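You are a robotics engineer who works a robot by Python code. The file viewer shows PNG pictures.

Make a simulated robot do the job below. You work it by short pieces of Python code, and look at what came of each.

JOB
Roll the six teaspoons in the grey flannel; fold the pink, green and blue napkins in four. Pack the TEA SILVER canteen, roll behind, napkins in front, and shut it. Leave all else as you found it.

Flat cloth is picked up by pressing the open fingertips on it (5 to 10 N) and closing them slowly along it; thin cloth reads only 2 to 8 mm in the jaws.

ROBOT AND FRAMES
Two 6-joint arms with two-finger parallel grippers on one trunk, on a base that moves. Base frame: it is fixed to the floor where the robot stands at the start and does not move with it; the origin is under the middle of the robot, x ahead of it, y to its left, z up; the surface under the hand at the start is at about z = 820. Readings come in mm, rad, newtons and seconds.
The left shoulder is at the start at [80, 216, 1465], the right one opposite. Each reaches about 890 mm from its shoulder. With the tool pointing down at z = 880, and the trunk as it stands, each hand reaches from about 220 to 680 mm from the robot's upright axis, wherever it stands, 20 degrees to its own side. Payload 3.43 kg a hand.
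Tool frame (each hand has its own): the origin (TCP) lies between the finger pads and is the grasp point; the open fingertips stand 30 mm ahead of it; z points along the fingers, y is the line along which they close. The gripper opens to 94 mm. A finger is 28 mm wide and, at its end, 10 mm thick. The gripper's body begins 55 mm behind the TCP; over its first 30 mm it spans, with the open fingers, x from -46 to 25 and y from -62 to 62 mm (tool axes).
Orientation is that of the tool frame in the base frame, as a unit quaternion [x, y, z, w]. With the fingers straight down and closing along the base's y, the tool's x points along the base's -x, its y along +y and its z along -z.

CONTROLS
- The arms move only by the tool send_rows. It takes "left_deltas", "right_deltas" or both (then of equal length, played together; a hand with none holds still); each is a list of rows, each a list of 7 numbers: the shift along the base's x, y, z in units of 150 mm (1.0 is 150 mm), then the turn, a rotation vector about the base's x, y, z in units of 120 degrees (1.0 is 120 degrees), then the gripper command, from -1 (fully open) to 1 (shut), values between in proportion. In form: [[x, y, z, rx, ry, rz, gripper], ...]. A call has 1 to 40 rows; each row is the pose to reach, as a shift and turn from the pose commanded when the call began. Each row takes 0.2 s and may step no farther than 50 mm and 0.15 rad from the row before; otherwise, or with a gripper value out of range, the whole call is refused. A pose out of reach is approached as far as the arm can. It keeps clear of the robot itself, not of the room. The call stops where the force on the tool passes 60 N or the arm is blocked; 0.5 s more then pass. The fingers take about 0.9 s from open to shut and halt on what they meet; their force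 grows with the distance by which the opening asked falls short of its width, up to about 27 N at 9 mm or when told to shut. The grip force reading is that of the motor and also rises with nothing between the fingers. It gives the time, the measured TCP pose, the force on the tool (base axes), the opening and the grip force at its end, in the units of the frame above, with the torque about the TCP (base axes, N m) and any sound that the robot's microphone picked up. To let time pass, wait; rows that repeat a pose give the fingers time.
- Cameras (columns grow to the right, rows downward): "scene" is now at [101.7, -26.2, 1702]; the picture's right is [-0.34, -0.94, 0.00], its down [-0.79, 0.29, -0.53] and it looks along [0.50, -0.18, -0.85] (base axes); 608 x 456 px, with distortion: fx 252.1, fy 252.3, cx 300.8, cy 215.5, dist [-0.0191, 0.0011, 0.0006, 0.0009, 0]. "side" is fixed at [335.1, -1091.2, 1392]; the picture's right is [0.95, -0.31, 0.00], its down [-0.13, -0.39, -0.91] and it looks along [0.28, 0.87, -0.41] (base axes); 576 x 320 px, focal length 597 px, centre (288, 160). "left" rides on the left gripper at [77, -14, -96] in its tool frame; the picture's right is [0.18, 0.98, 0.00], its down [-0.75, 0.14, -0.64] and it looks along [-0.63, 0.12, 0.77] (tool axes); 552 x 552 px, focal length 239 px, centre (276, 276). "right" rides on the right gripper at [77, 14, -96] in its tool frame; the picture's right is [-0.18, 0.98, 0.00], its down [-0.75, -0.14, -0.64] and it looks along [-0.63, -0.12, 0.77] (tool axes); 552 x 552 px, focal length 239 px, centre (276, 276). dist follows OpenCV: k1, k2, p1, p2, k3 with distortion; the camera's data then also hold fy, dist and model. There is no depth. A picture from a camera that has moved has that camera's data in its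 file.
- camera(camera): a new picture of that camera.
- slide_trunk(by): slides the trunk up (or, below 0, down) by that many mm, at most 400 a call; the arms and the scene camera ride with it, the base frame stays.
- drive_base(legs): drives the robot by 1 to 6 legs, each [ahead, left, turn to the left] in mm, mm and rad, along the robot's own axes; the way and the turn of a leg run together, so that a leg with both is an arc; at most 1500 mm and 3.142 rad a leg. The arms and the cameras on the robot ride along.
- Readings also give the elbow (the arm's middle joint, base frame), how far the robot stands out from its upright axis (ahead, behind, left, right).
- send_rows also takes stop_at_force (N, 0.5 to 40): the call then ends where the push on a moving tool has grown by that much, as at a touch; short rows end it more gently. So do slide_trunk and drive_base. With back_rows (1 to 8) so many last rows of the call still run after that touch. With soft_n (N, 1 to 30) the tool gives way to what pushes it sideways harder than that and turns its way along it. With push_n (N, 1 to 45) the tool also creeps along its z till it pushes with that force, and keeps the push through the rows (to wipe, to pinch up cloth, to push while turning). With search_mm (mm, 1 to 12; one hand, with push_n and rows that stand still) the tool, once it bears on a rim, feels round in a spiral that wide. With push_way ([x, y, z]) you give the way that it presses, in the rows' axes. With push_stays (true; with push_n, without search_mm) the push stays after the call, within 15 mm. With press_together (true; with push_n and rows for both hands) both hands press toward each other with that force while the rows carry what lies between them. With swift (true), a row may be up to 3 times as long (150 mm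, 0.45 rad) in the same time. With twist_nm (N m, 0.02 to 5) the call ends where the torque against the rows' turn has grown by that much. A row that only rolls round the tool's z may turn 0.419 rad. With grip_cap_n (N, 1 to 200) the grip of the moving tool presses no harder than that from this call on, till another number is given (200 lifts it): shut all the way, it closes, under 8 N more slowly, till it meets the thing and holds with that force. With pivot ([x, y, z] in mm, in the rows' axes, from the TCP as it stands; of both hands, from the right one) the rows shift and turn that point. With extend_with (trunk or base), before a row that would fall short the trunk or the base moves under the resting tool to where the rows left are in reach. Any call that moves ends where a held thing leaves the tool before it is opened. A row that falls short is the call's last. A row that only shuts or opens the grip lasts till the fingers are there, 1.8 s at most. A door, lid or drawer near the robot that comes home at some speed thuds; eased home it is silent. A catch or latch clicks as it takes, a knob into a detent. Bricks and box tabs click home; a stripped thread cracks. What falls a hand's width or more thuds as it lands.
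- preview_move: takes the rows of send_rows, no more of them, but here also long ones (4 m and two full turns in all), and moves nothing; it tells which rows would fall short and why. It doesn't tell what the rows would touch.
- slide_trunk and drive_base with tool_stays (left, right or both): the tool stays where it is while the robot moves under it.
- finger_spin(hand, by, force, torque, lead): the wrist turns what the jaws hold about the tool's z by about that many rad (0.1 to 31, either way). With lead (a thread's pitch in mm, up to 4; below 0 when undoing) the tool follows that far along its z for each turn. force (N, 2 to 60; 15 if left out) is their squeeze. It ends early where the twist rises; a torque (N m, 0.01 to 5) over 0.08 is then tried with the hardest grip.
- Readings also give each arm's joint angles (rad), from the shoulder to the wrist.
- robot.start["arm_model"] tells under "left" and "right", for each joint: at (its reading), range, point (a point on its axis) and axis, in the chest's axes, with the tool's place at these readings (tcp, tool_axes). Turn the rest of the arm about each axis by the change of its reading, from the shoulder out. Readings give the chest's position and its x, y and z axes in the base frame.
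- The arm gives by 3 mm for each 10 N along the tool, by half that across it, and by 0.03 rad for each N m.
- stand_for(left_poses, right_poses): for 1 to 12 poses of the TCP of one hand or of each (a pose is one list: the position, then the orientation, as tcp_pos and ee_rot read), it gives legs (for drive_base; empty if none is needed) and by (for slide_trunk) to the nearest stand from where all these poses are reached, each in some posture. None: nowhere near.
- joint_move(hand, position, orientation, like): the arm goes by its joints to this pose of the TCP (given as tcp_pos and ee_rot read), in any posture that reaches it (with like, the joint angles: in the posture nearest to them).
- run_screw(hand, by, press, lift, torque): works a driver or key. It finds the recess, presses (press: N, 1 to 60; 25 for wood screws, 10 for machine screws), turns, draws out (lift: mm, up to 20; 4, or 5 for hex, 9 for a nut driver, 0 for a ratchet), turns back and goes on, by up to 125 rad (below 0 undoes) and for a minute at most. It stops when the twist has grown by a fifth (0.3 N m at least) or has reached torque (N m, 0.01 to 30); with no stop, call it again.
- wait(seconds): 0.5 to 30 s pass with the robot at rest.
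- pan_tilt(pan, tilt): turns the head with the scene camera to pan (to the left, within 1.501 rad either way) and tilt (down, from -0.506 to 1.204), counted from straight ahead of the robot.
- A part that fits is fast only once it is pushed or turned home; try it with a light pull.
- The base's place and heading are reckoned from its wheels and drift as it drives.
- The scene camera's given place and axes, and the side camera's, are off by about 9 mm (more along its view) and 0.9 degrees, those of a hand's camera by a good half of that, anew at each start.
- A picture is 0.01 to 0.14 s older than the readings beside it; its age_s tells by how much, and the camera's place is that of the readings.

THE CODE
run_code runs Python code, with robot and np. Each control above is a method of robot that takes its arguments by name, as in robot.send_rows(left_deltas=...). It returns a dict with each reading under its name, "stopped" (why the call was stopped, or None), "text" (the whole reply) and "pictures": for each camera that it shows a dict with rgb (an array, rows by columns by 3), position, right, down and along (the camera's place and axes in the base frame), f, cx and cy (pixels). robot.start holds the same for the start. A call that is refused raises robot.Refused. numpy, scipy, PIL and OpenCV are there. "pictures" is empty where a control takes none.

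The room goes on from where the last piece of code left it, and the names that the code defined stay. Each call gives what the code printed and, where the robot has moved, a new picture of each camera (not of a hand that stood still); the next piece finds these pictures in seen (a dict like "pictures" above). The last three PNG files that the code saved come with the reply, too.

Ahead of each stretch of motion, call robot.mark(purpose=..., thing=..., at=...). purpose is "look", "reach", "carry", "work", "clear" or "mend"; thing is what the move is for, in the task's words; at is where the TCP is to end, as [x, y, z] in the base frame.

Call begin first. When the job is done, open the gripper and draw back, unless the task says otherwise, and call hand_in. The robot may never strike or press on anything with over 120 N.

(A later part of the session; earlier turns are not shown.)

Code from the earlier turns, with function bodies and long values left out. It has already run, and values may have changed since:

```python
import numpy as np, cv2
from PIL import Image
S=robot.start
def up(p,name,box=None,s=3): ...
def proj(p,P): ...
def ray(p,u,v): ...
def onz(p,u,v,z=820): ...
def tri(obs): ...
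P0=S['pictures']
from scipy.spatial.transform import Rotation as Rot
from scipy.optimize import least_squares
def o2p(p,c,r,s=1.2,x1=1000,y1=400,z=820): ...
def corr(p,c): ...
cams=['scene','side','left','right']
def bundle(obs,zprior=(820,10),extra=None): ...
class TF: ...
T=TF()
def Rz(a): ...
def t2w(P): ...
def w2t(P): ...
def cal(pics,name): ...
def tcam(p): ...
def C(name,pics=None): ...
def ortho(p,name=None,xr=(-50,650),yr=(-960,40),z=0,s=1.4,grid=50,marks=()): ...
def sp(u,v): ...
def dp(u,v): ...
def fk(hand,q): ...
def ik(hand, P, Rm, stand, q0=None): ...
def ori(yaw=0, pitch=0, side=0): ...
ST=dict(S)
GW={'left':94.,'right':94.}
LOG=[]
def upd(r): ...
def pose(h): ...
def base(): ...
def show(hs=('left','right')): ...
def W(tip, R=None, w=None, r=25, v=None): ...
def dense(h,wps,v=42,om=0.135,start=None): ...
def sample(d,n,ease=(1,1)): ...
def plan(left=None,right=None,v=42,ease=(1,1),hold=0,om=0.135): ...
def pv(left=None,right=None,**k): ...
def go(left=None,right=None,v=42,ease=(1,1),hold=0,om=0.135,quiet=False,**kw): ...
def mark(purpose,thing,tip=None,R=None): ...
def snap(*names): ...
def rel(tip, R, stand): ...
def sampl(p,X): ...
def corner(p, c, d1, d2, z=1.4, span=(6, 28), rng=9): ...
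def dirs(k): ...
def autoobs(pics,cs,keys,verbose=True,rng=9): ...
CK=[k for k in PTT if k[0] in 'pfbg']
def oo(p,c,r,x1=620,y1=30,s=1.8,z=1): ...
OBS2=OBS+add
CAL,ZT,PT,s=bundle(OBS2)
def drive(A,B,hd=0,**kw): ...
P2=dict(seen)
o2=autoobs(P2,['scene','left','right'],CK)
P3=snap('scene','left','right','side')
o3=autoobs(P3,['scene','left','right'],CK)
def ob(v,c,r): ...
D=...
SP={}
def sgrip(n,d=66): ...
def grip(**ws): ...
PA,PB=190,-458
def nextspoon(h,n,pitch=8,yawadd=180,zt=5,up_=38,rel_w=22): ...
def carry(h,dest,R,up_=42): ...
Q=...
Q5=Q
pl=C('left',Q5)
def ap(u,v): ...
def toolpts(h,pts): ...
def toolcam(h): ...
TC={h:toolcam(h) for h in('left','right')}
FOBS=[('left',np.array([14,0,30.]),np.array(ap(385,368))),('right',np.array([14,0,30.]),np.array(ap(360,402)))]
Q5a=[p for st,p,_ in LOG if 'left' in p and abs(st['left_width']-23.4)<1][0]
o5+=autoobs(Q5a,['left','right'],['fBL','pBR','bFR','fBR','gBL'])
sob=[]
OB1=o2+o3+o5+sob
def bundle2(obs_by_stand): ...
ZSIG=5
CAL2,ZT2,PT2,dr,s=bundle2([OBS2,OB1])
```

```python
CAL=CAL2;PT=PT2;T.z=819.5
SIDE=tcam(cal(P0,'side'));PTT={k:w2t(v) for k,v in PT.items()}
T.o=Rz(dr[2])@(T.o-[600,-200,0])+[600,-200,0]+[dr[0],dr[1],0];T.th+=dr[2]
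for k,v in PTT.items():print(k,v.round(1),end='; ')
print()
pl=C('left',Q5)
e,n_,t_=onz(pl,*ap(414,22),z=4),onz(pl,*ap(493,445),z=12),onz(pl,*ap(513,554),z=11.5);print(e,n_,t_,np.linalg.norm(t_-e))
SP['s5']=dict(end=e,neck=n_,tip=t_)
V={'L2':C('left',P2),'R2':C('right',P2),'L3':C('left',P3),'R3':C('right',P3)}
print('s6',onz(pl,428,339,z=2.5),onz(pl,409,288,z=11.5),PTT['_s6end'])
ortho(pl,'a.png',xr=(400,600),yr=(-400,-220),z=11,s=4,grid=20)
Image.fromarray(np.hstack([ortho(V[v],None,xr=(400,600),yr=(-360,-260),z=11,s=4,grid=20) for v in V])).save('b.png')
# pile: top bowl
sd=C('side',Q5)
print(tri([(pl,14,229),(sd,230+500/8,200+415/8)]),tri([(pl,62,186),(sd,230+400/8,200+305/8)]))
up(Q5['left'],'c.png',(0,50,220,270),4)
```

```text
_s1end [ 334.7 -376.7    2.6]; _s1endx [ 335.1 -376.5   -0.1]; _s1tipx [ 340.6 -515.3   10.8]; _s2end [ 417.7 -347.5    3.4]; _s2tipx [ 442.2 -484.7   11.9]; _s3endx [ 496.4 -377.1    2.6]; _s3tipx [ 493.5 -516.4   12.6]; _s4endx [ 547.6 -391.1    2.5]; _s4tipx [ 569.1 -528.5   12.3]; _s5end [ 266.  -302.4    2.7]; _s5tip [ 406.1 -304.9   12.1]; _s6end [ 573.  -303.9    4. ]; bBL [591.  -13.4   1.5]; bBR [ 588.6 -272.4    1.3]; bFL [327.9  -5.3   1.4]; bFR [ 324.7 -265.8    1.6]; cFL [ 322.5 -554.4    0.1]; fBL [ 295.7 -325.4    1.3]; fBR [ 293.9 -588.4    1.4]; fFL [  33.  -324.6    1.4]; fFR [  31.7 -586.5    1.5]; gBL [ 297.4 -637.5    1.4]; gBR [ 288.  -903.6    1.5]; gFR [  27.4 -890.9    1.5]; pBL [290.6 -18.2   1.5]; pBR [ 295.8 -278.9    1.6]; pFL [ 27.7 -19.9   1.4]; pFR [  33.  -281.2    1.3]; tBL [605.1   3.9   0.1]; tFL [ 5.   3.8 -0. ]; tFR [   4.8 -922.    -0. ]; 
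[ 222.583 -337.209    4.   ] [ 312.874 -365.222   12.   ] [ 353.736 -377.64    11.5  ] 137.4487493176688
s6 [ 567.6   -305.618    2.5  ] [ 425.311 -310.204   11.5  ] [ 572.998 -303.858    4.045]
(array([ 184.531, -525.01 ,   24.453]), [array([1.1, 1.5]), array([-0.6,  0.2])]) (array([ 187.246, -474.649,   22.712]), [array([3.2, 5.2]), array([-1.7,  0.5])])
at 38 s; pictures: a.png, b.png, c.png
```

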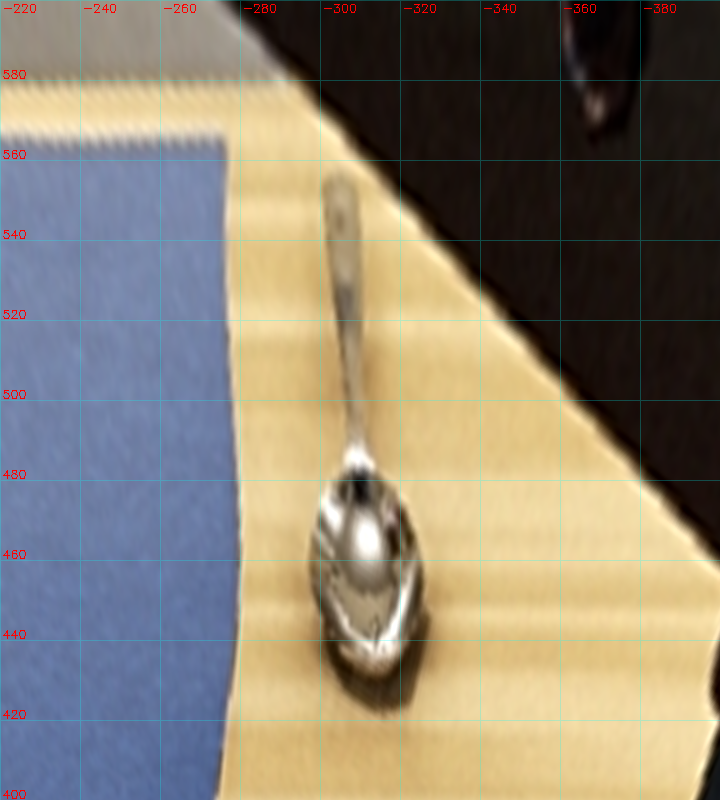

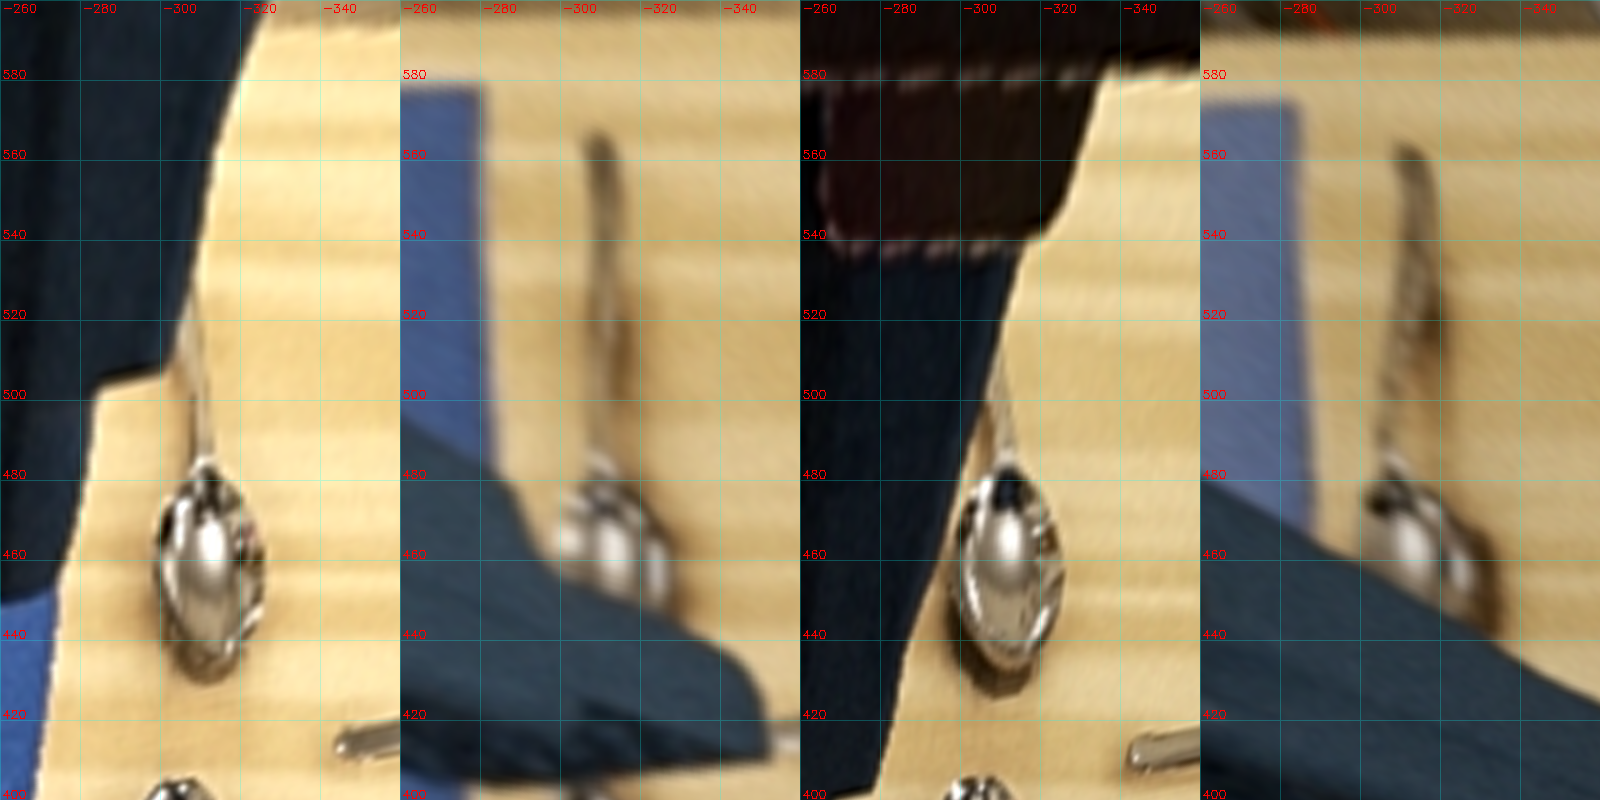

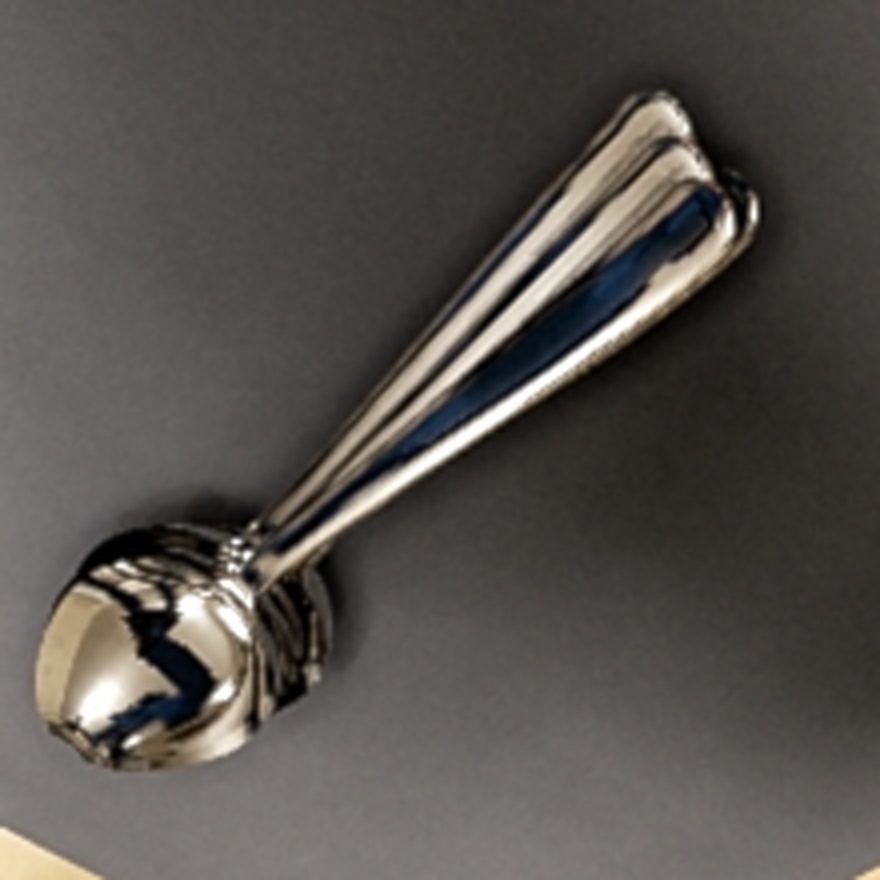

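```python
SP['s6']=dict(end=np.array([573,-304.3,3]),neck=np.array([481,-309.3,12]),tip=np.array([436,-312,11.5]))
PA,PB=190.5,-461.4
g,a=sgrip('s5',62);R=ori(a,0);print(g,a)
wl=[W([g[0],g[1],34],R,24,r=12),W([*g,4.5],R,24,v=20)]
r=pv(wl)
if 'every row' in r['text']:
    mark('mend','teaspoon',[*g,4.5],R);go(wl)
    Q=snap('left');up(Q['left'],'c.png',(150,90,400,340),3)
```

```text
[ 294.487 -359.375] -17.1332591543287
7 rows: every row is in reach
["left joints allow a turn about the tool's z of: [2.967, -2.793]"]
left tcp [ 294.4 -358.6   34.3] tip [ 294.3 -358.6    4.3] z [-0.  0. -1.] x [-0.96  0.29  0.  ] w 25.0 gf 0.1 F [ 0.8 -0.9  1.8] q [-0.41  0.21  0.    1.67  0.   -1.88  0.12]
base [-174.513 -406.129    0.003 -119.7  ] t 40.0 stopped None
at 40 s; pictures: scene, left, side, c.png
```

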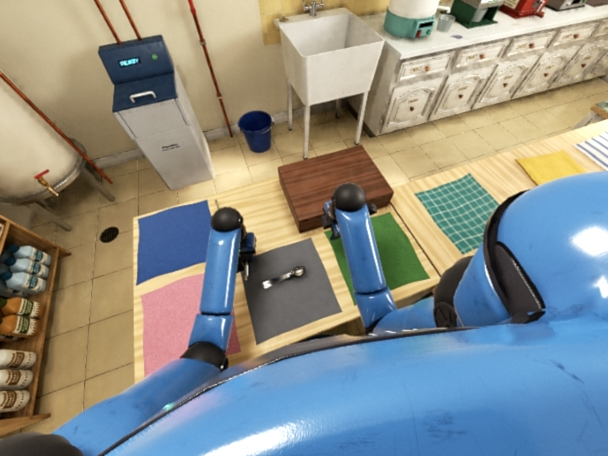

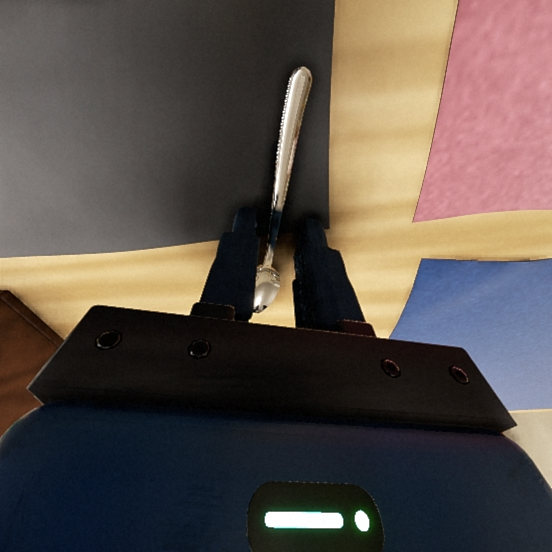

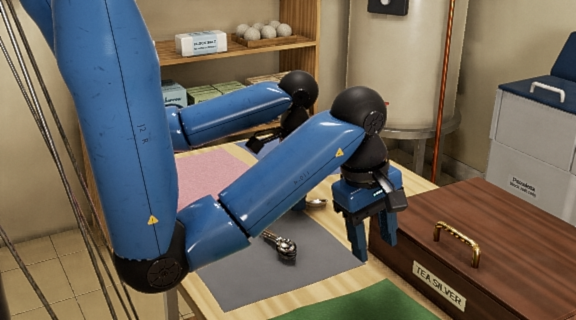

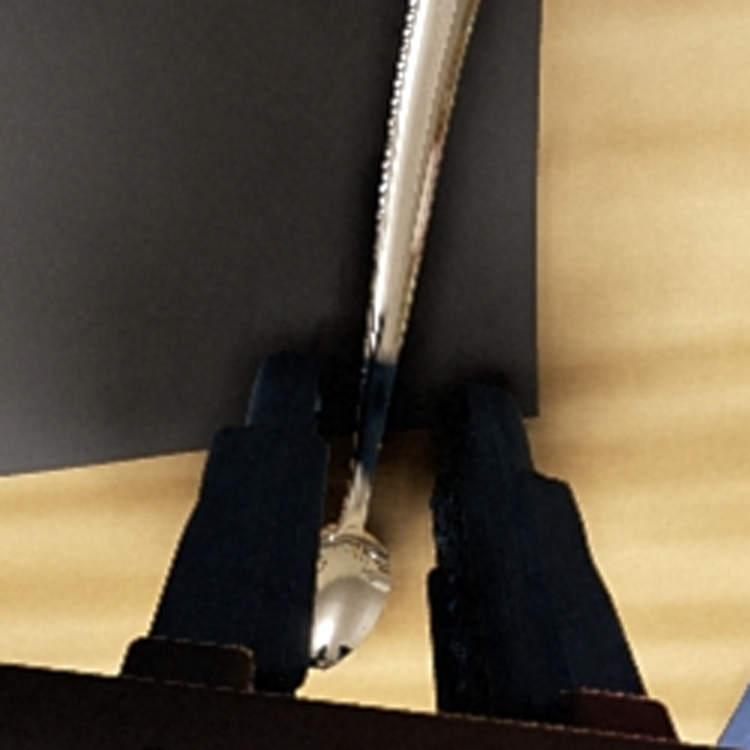

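```python
def intool(h,pics,uv,z):
    p,R=pose(h);return (R.T@(onz(C(h,pics),*uv,z=z)-p)).round(1)
print(intool('left',Q,ap(352,530),12.5),intool('left',Q,ap(318,668),12),intool('left',Q,(303,67),4.5))
grip(left=0)
Q=snap('left');up(Q['left'],'c.png',(150,50,400,340),3)
```

```text
[-18.5  -0.6  21.8] [-62.4  -1.6  22.2] [75.4 -2.5 30. ]
['left_mean force: [0.75, -0.58, 1.9]', 'right_mean force: [0.42, 0.03, -0.05]']
left tcp [ 294.2 -359.6   34. ] tip [ 294.1 -359.6    4. ] z [-0.  0. -1.] x [-0.96  0.29  0.  ] w 4.9 gf 27.2 F [ 0.4 -0.7  1.9] q [-0.41  0.21  0.    1.67  0.   -1.88  0.12]
base [-174.513 -406.129    0.003 -119.7  ] t 40.8 stopped None
at 41 s; pictures: scene, left, side, c.png
```

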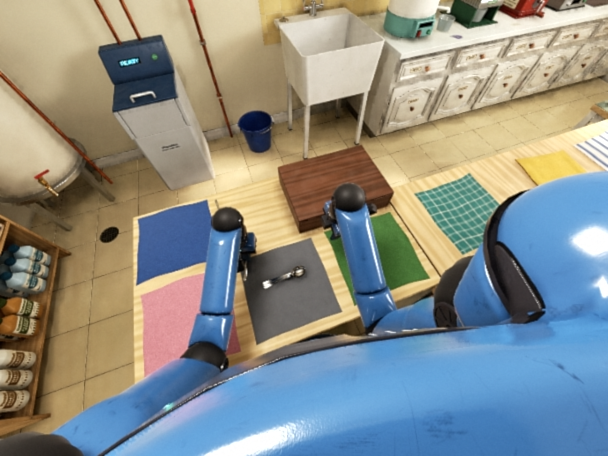

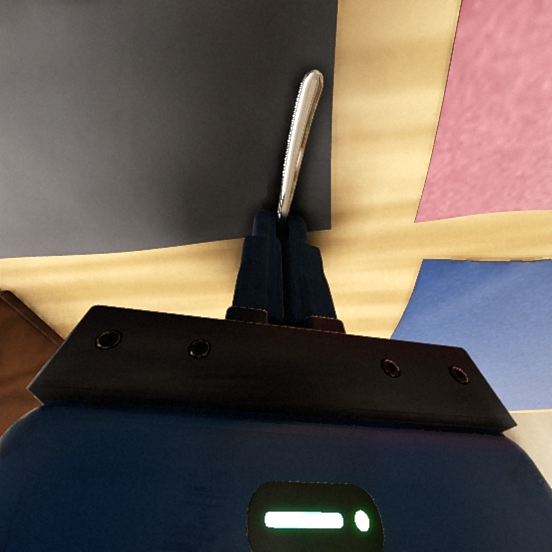

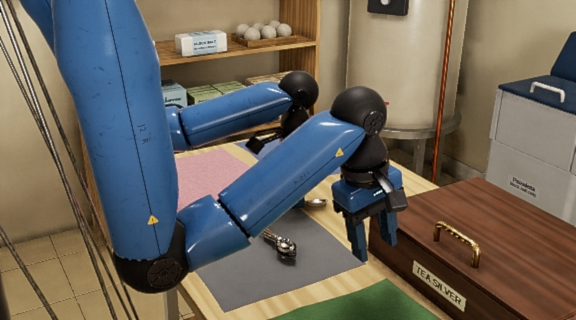

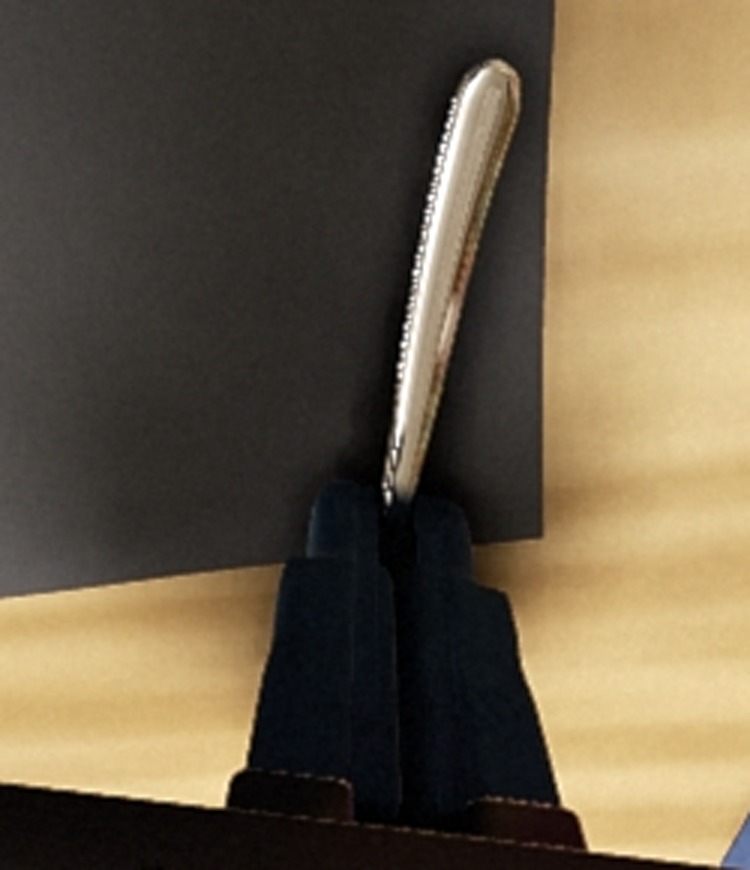

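```python
R=ori(-90,8);dest=[189,-463.5,28]
wl=[W([288,-366,26],r=14,v=18),W([215,-440,42],ori(-78,7),r=20,v=28),W([191,-461,40],R,r=8,v=22),W(dest,R,v=14)]
r=pv(wl,om=0.11)
if 'every row' in r['text']:
    mark('carry','teaspoon',dest,R);go(wl,om=0.11)
    Q=snap('left','side','right');a=Q['side']['rgb'][200:280,230:350]
    up(Q['left'],'a.png',(150,50,400,340),3);up(a,'b.png',None,8)
```

```text
16 rows: every row is in reach
["left joints allow a turn about the tool's z of: [2.094, -3.665]"]
left tcp [ 184.9 -463.2   58.1] tip [ 189.  -463.3   28.4] z [ 0.14 -0.   -0.99] x [ 0.  1. -0.] w 4.9 gf 27.1 F [ 1.6 -0.   1.4] q [-0.83  0.08  0.    1.9  -0.1  -1.89 -0.78]
base [-174.513 -406.129    0.003 -119.7  ] t 44.3 stopped None
at 44 s; pictures: scene, left, side, a.png, b.png
```

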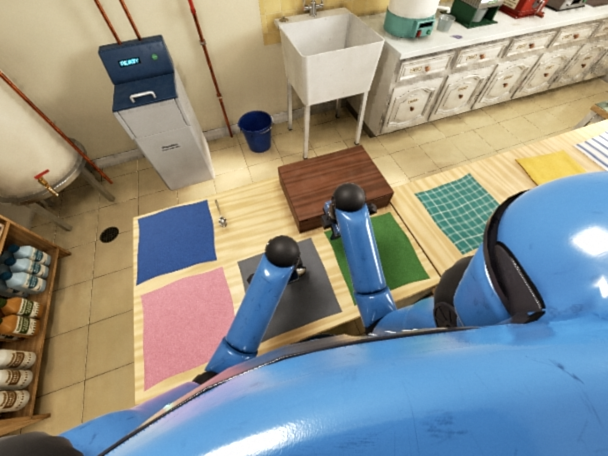

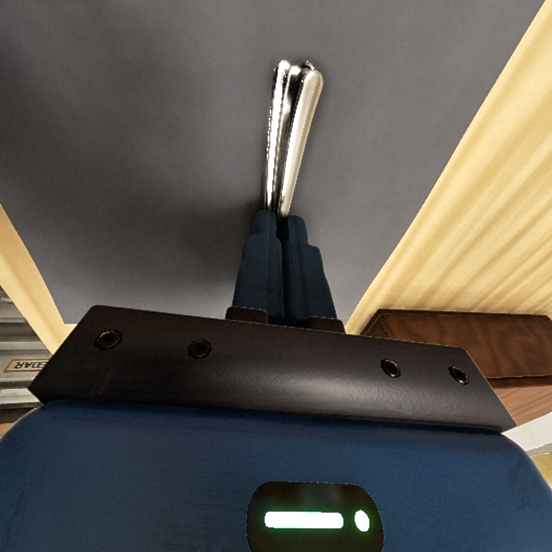

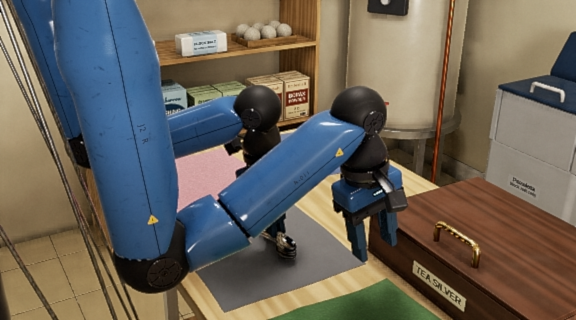

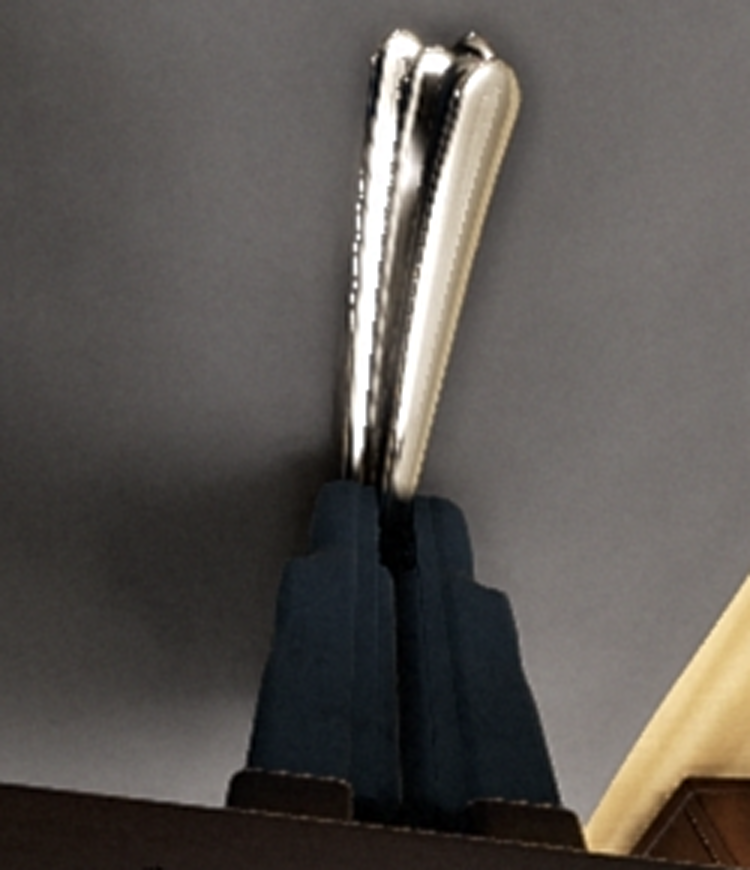

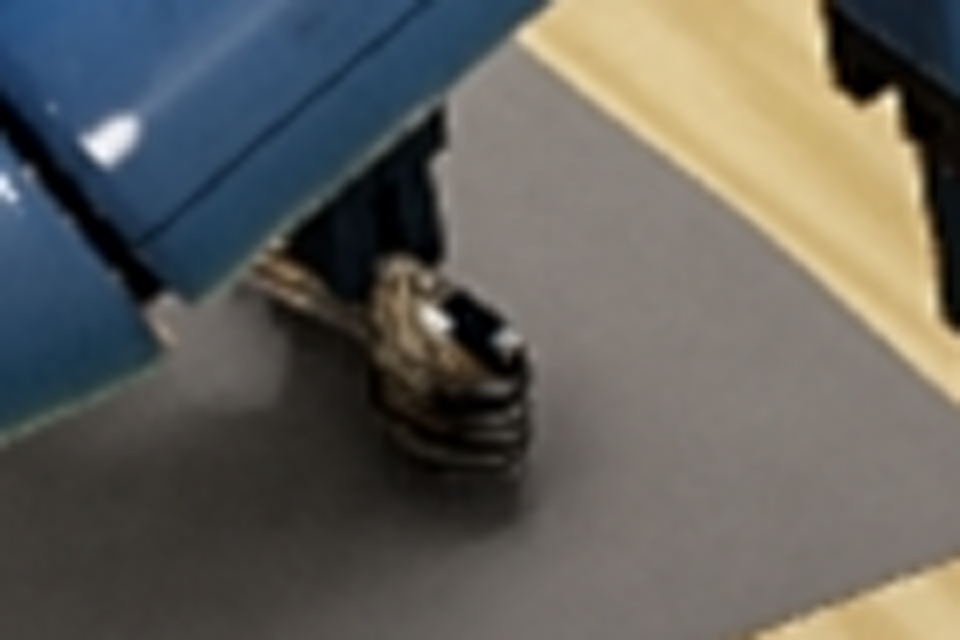

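```python
g,a=sgrip('s6',62);a=a if a<0 else a-360;R=ori(a,0);print(g,a,ik('left',np.array([*g,33]),R,base(),q0=[-.2,.7,0,.9,0,-1.6,-2.8]))
wl=[W([193,-461,55],r=20),W([340,-385,55],ori(-135,4),r=60),W([g[0]-3,g[1],38],R,24,r=18),W([*g,3],R,24,v=22)]
r=pv(wl)
if 'every row' in r['text']:
    mark('clear','teaspoon',dest,ori(-90,8));grip(left=22)
    Q=snap('left');up(Q['left'],'a.png',(150,30,400,340),3)
    mark('reach','teaspoon',[*g,3],R);go(wl)
    Q=snap('left','side');up(Q['left'],'c.png',(150,50,400,340),3);up(Q['side'],'b.png',(230,200,350,280),8)
    print(intool('left',Q,(268,268),12.5))
```

```text
[ 497.902 -308.521] -176.78311072403886 (np.float64(4.66057808017718e-13), array([-0.199,  0.833,  0.   ,  0.635,  0.   , -1.468, -2.889]), array([ 191.937, -247.548,  307.517]))
15 rows: every row is in reach
['left_mean force: [1.51, 0.27, 1.68]', 'right_mean force: [0.45, 0.02, -0.06]']
left tcp [ 185.1 -463.5   57.8] tip [ 189.2 -463.6   28.1] z [ 0.14 -0.   -0.99] x [ 0.  1. -0.] w 21.8 gf 0.0 F [ 1.5 -0.1  1.8] q [-0.83  0.08  0.    1.9  -0.1  -1.89 -0.78]
base [-174.513 -406.129    0.003 -119.7  ] t 45.1 stopped None
["left joints allow a turn about the tool's z of: [0.0, -5.76]"]
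left tcp [ 497.6 -307.9   33.2] tip [ 497.5 -308.1    3.2] z [-0.   -0.01 -1.  ] x [ 1.    0.05 -0.  ] w 25.0 gf 0.1 F [0.2 0.1 0.7] q [-0.2   0.83  0.    0.63  0.01 -1.46 -2.9 ]
base [-174.513 -406.129    0.003 -119.7  ] t 48.5 stopped None
[-18.9  -1.3  20.7]
at 48 s; pictures: scene, left, side, a.png, c.png, b.png
```

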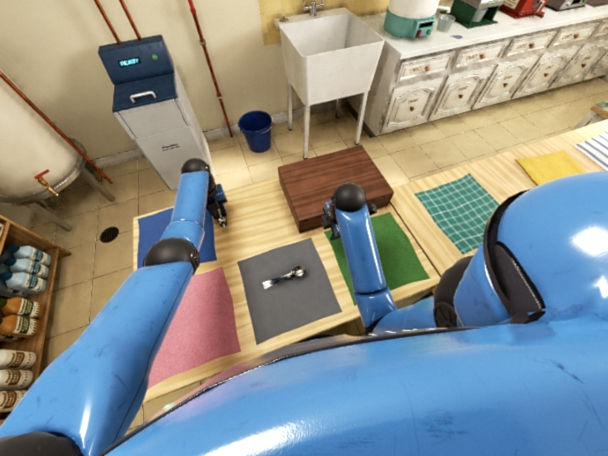

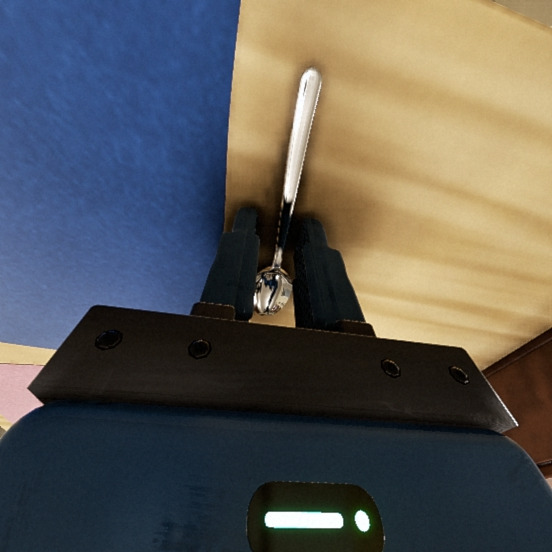

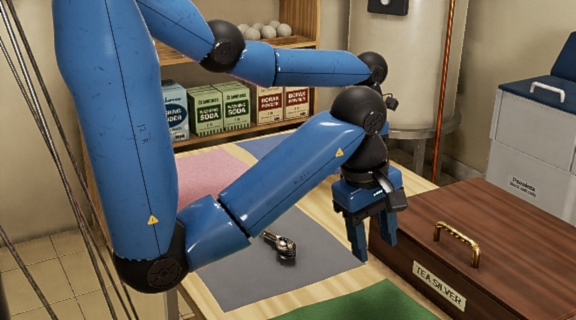

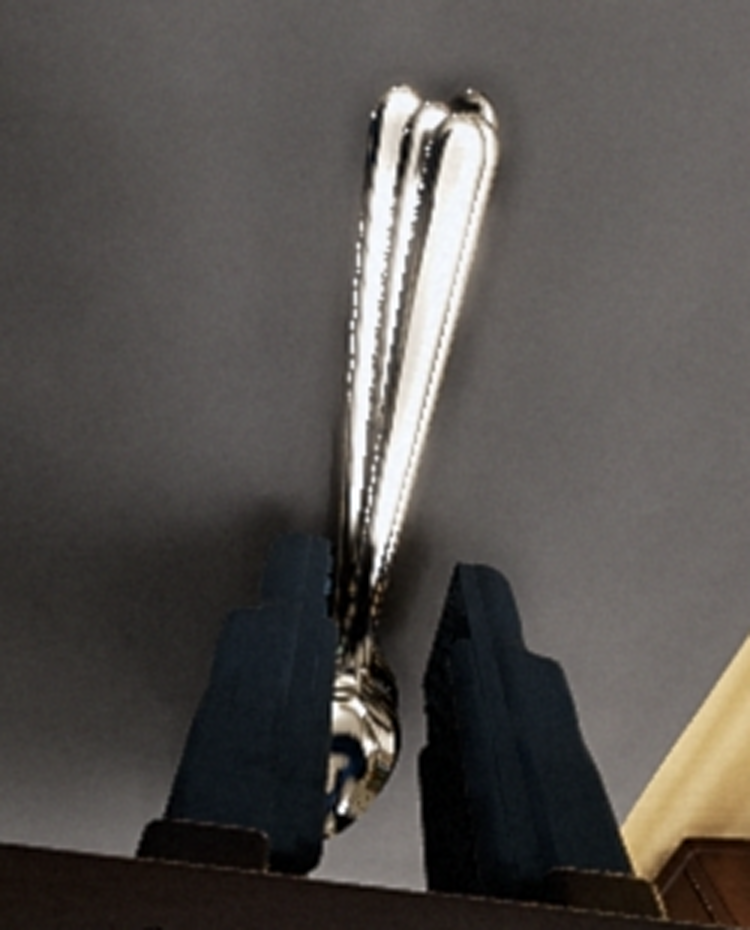

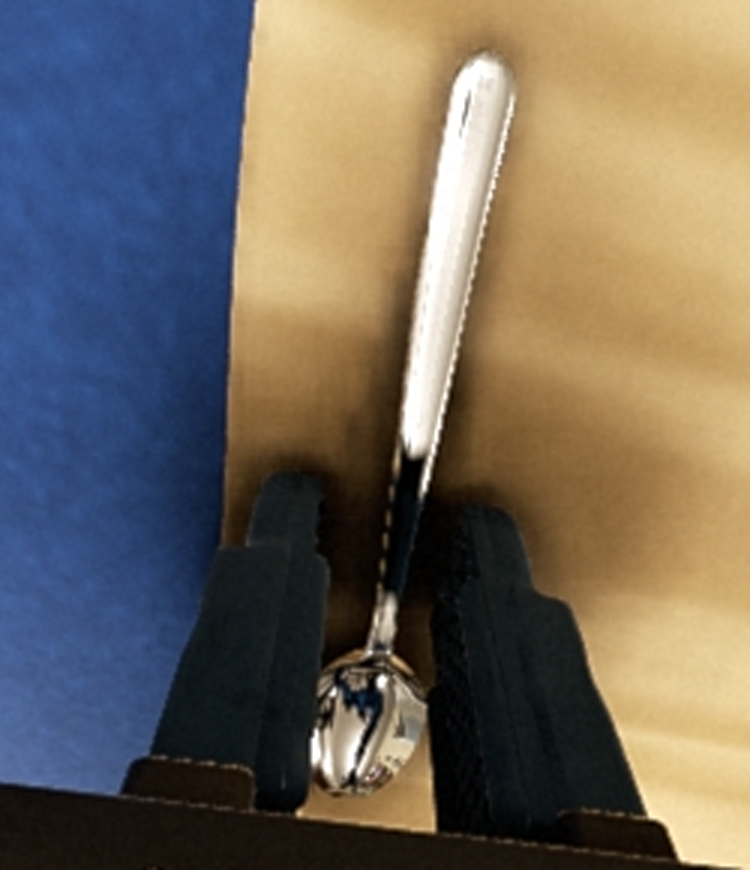

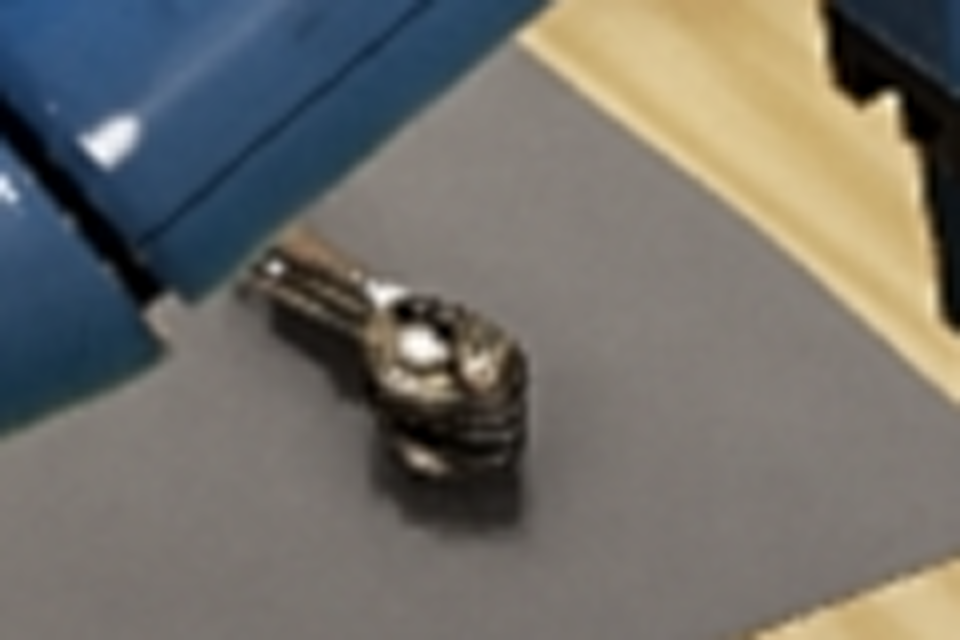

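```python
R=ori(-90,8);dest=[187,-462.5,30.5]
wl=[W([492,-311,26],r=14,v=18),W([240,-437,46],ori(-100,7),r=30,v=32),W([190,-461,44],R,r=8,v=22),W(dest,R,v=14)]
r=pv(wl,om=0.11)
if 'every row' in r['text']:
    grip(left=0)
    if 4<ST['left_width']<6:
        mark('carry','teaspoon',dest,R);go(wl,om=0.11)
        Q=snap('left','side','right');a=Q['side']['rgb'][200:280,230:350]
        up(Q['left'],'a.png',(150,50,400,340),3);up(a,'b.png',None,8)
```

```text
19 rows: every row is in reach
['left_mean force: [0.34, 0.03, 1.4]', 'right_mean force: [0.44, 0.02, -0.03]']
left tcp [ 498.1 -308.    33. ] tip [ 498.1 -308.2    3. ] z [-0.   -0.01 -1.  ] x [ 1.    0.05 -0.  ] w 4.9 gf 27.1 F [ 0.6 -0.2  1.7] q [-0.2   0.84  0.    0.62  0.01 -1.46 -2.9 ]
base [-174.513 -406.129    0.003 -119.7  ] t 49.4 stopped None
["left joints allow a turn about the tool's z of: [2.094, -3.665]"]
left tcp [ 182.9 -463.2   60.4] tip [ 187.  -463.2   30.7] z [ 0.14  0.   -0.99] x [-0.  1.  0.] w 4.9 gf 27.1 F [ 1.2  1.1 -0.5] q [-0.83  0.08  0.    1.91 -0.11 -1.9  -0.78]
base [-174.513 -406.129    0.003 -119.7  ] t 53.5 stopped None
at 54 s; pictures: scene, left, side, a.png, b.png
```

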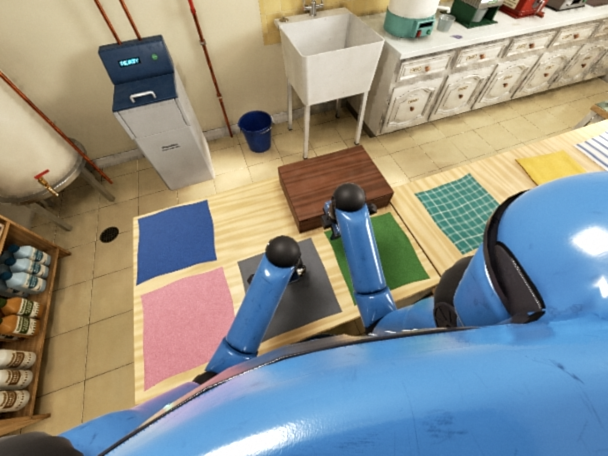

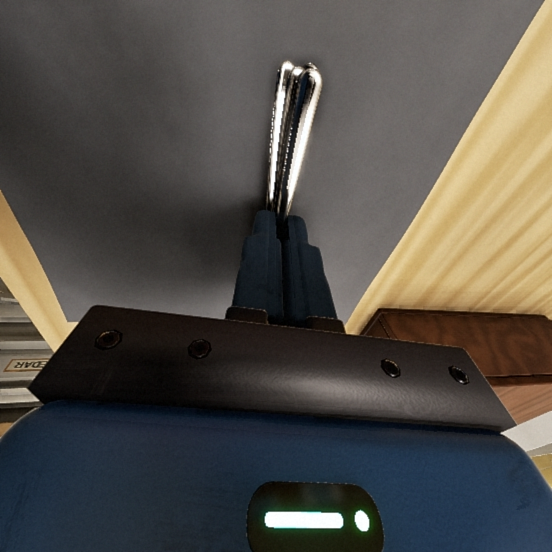

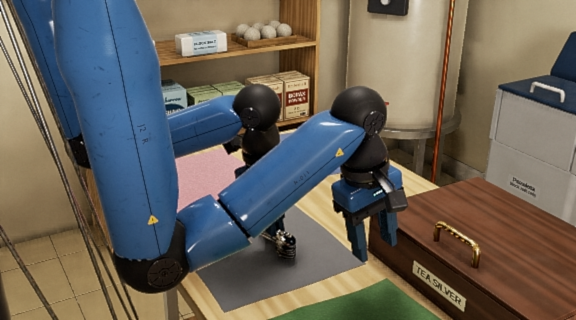

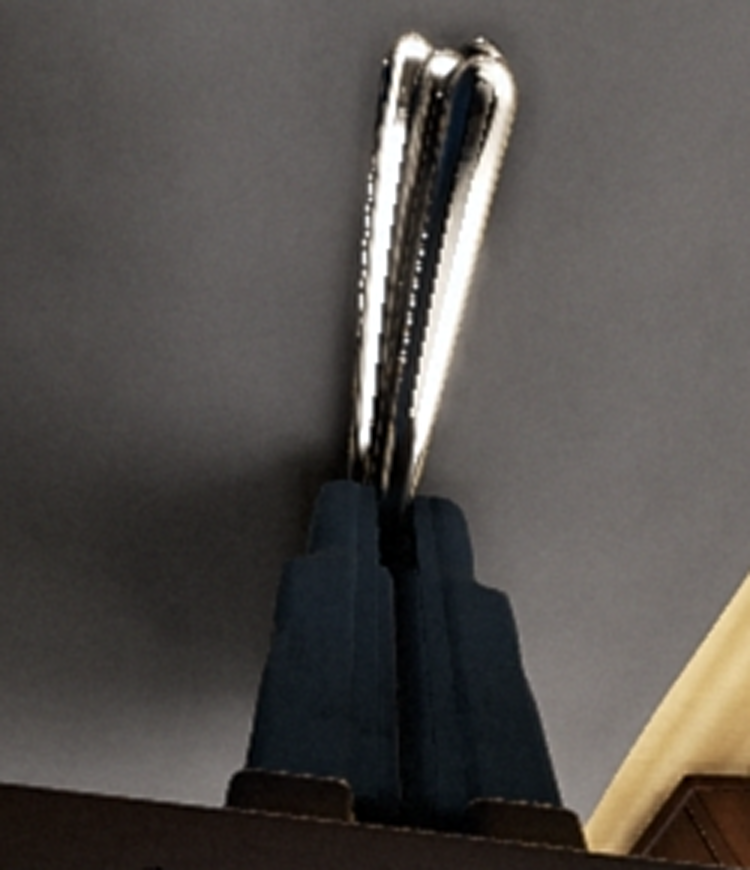

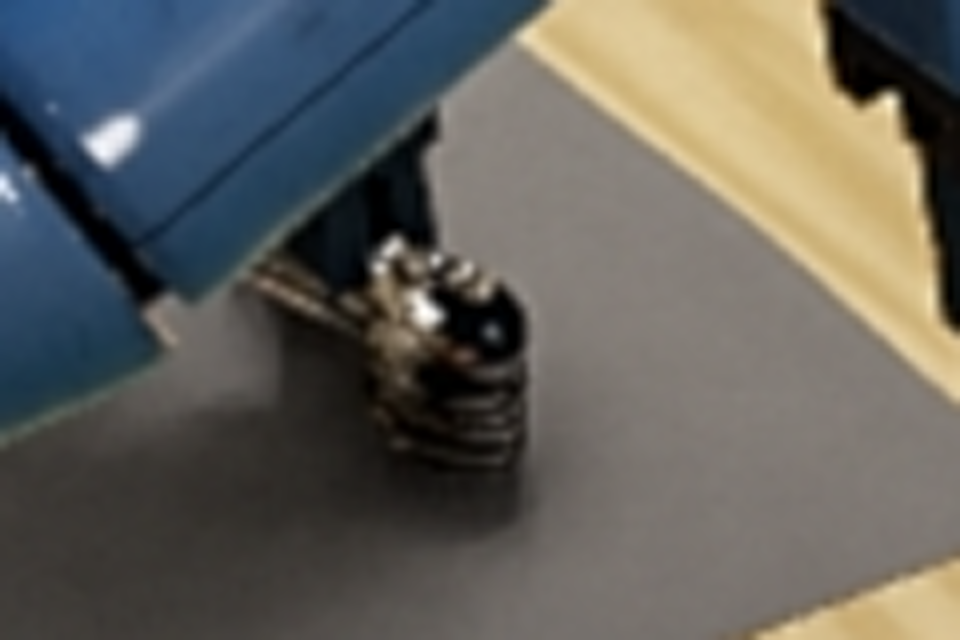

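```python
mark('clear','teaspoon',dest,ori(-90,8));grip(left=22)
Q=snap('left','side');up(Q['left'],'a.png',(150,30,400,340),3)
def chk(st,L):
    out=[]
    for n,h,tip,R in L:
        e,q,el=ik(h,np.array(tip,float)-30*R[:,2],R,st);out.append(f'{n}:{e:.0f}(j6 {q[5]:.2f},j4 {q[3]:.2f})')
    print(st,' '.join(out))
L=[('pin1','right',(268,-530,1),ori(90)),('top1','right',(215,-530,80),ori(90,20)),('lay1','right',(140,-530,10),ori(90,40)),('pin2','right',(58,-540,1),ori(90)),('top2','right',(150,-540,115),ori(90,0)),('lay2','right',(245,-530,10),ori(90,-25))]
for st in[(-290,-455,0,-40),(-290,-455,0,0),(-270,-455,0,20),(-250,-455,0,0),(-250,-455,0,40)]:chk(st,L)
```

```text
['left_mean force: [0.96, 1.41, -0.63]', 'right_mean force: [0.41, 0.06, -0.04]']
left tcp [ 183.  -463.3   60.3] tip [ 187.1 -463.3   30.6] z [ 0.14  0.   -0.99] x [-0.  1.  0.] w 22.1 gf 0.0 F [ 1.2  1.3 -0.7] q [-0.83  0.08  0.    1.91 -0.11 -1.9  -0.78]
base [-174.513 -406.129    0.003 -119.7  ] t 54.3 stopped None
(-290, -455, 0, -40) pin1:0(j6 -1.52,j4 1.10) top1:0(j6 -1.54,j4 1.81) lay1:0(j6 -0.96,j4 1.81) pin2:0(j6 -1.67,j4 1.83) top2:1(j6 -2.01,j4 1.89) lay2:2(j6 -1.52,j4 0.22)
(-290, -455, 0, 0) pin1:0(j6 -1.37,j4 0.91) top1:0(j6 -1.42,j4 1.70) lay1:0(j6 -0.85,j4 1.66) pin2:0(j6 -1.55,j4 1.70) top2:0(j6 -1.89,j4 1.80) lay2:19(j6 -1.41,j4 0.22)
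(-270, -455, 0, 20) pin1:0(j6 -1.33,j4 0.92) top1:0(j6 -1.37,j4 1.69) lay1:0(j6 -0.82,j4 1.61) pin2:0(j6 -1.48,j4 1.67) top2:0(j6 -1.84,j4 1.80) lay2:16(j6 -1.38,j4 0.22)
(-250, -455, 0, 0) pin1:0(j6 -1.45,j4 1.13) top1:0(j6 -1.43,j4 1.81) lay1:0(j6 -0.89,j4 1.72) pin2:0(j6 -1.54,j4 1.79) top2:0(j6 -1.90,j4 1.91) lay2:0(j6 -1.56,j4 0.45)
(-250, -455, 0, 40) pin1:0(j6 -1.29,j4 0.92) top1:0(j6 -1.31,j4 1.68) lay1:0(j6 -0.79,j4 1.55) pin2:0(j6 -1.41,j4 1.64) top2:0(j6 -1.78,j4 1.80) lay2:15(j6 -1.34,j4 0.22)
at 54 s; pictures: scene, left, side, a.png
```

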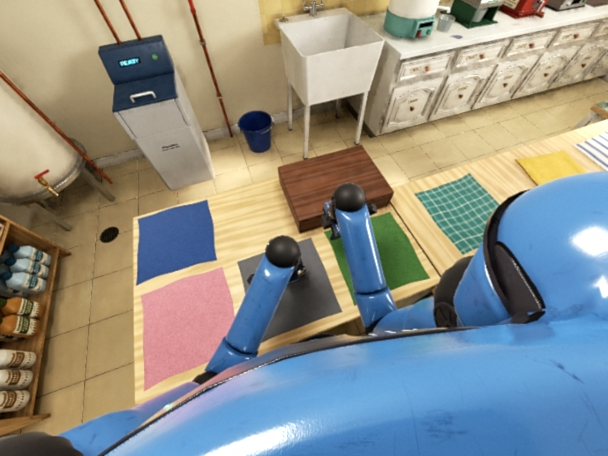

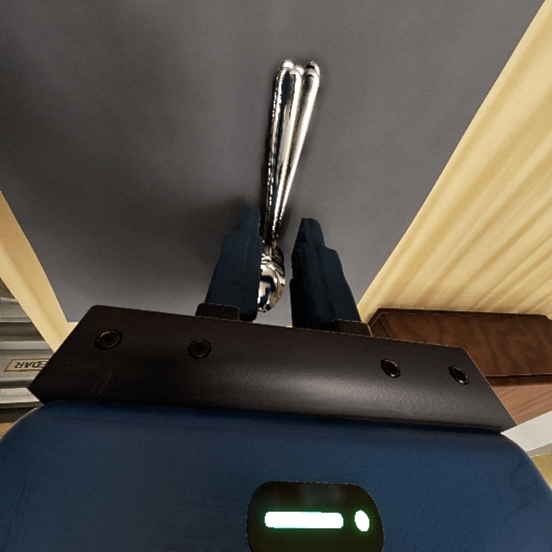

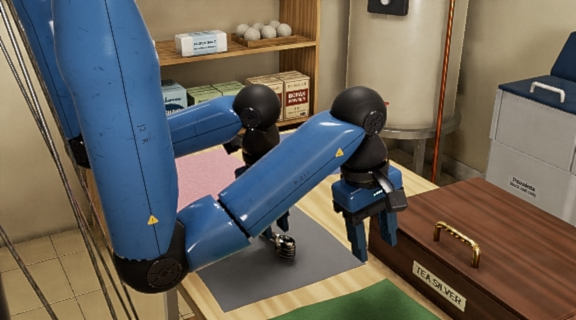

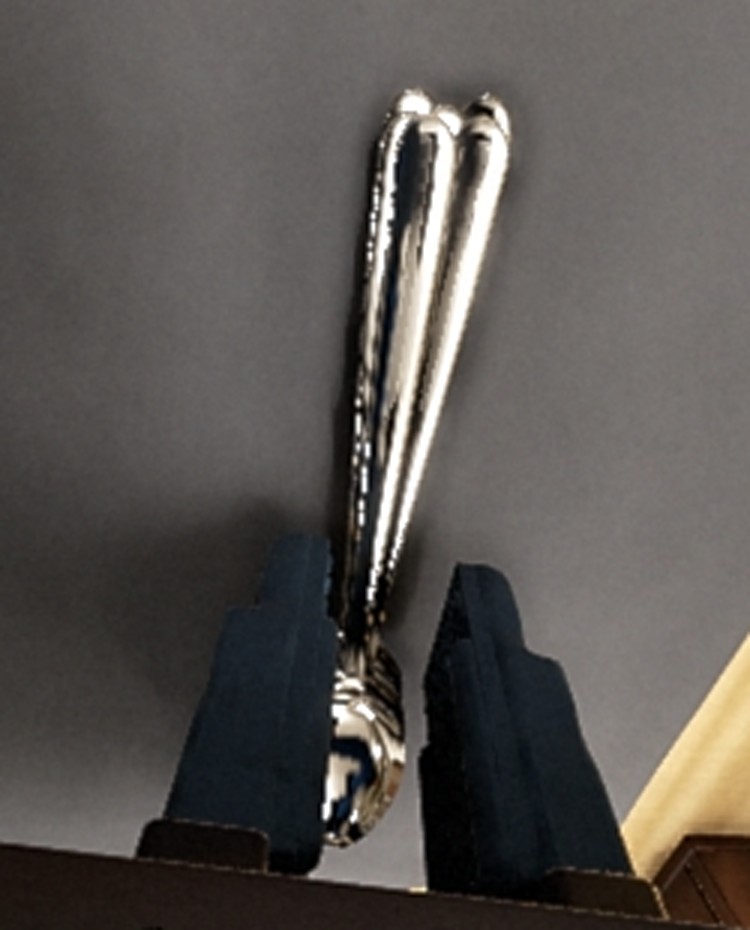

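```python
mark('clear','teaspoons',[187,-463,140],ori(-90,8))
r=upd(robot.slide_trunk(by=110))
Qa=snap('left','right','scene','side')
mark('reach','grey flannel',[97,-512,140],ori(-90,8))
drive(-265,-455)
Qb=snap('left','right','scene','side')
def register(pics,cs=('left','right','scene'),keys=None,apply=True,rot=True):
    keys=keys or CK;A=[];Bv=[];w=[]
    for cam in cs:
        p=C(cam,pics)
        for k in keys:
            x,q=corner(p,PTT[k],*dirs(k),rng=12)
            if x is None or q>0.7 or np.linalg.norm(x-PTT[k][:2])>12: continue
            x,q=corner(p,x,*dirs(k),rng=7)
            if x is None or q>0.5: continue
            d=np.linalg.norm(p['position']-PTT[k]);A.append(PTT[k][:2]);Bv.append(x);w.append(300/max(d,300))
            print(cam,k,(x-PTT[k][:2]).round(1),end=' | ')
    A=np.array(A);Bv=np.array(Bv);w=np.array(w);c=A.mean(0)
    f=lambda v:np.r_[((((A-c)@Rz(v[2])[:2,:2].T+c+v[:2])-Bv)*w[:,None]).ravel(),v[2]/(0.004 if rot else 1e-5)]
    v=least_squares(f,[0,0,0],loss='soft_l1',f_scale=1.).x;print('\nfit',v)
    if apply:
        o=np.r_[Rz(v[2])[:2,:2]@(-c)+c+v[:2],0]
        T.o=T.o+Rz(T.th)@o;T.th+=v[2]
    return v
register(Qa,apply=False);register(Qb,apply=False)
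```

```text
[]
left tcp [  96.5 -509.3  169.3] tip [ 100.5 -509.4  139.6] z [ 0.13 -0.   -0.99] x [-0.  1. -0.] w 22.1 gf 0.0 F [1.  0.3 1.3] q [-0.83  0.08  0.    1.91 -0.11 -1.9  -0.78]
right tcp [ 169.9 -689.9  209.5] tip [ 176.1 -689.9  180.1] z [ 0.21 -0.   -0.98] x [-0. -1.  0.] w 45.0 gf 0.1 F [ 0.6 -0.3 -1.5] q [ 0.08 -0.04  0.    2.18  0.02 -1.93 -1.64]
base [-267.71  -452.347   -0.005   -9.7  ] t 57.6 stopped None
left fFR [0.3 0.7] | right fBR [-0.5 -0.2] | right fFR [-0.6  0. ] | right gBL [ 0.4 -0.6] | scene bBL [-0.2  0.3] | scene bBR [-1.5  0.4] | scene bFL [-0.  -0.8] | scene bFR [0.5 0.4] | scene fBL [-0.9 -1.9] | scene fBR [0.1 0.5] | scene fFR [0.9 0.7] | scene gBL [ 1.8 -0.3] | scene gFR [-0.3  2.7] | scene pBR [-0.9 -1.7] | 
fit [-0.013 -0.065 -0.   ]
left fBR [0.  1.8] | left fFR [ 0.6 -0.3] | left gBL [1.1 1.9] | right fFR [-0.1 -1.8] | right gBL [ 0.1 -1. ] | scene bBL [ 0.6 -0.5] | scene bBR [-0.2 -0.1] | scene bFL [ 1.2 -1.9] | scene bFR [0.3 0.9] | scene fBL [-0.5 -1. ] | scene fFR [ 0.8 -0.9] | scene gBL [ 1.3 -0.1] | scene gFR [-0.   2.4] | scene pBR [-1.1 -2.3] | 
fit [ 0.208 -0.123  0.001]
at 58 s; pictures: scene, right, left, side
```

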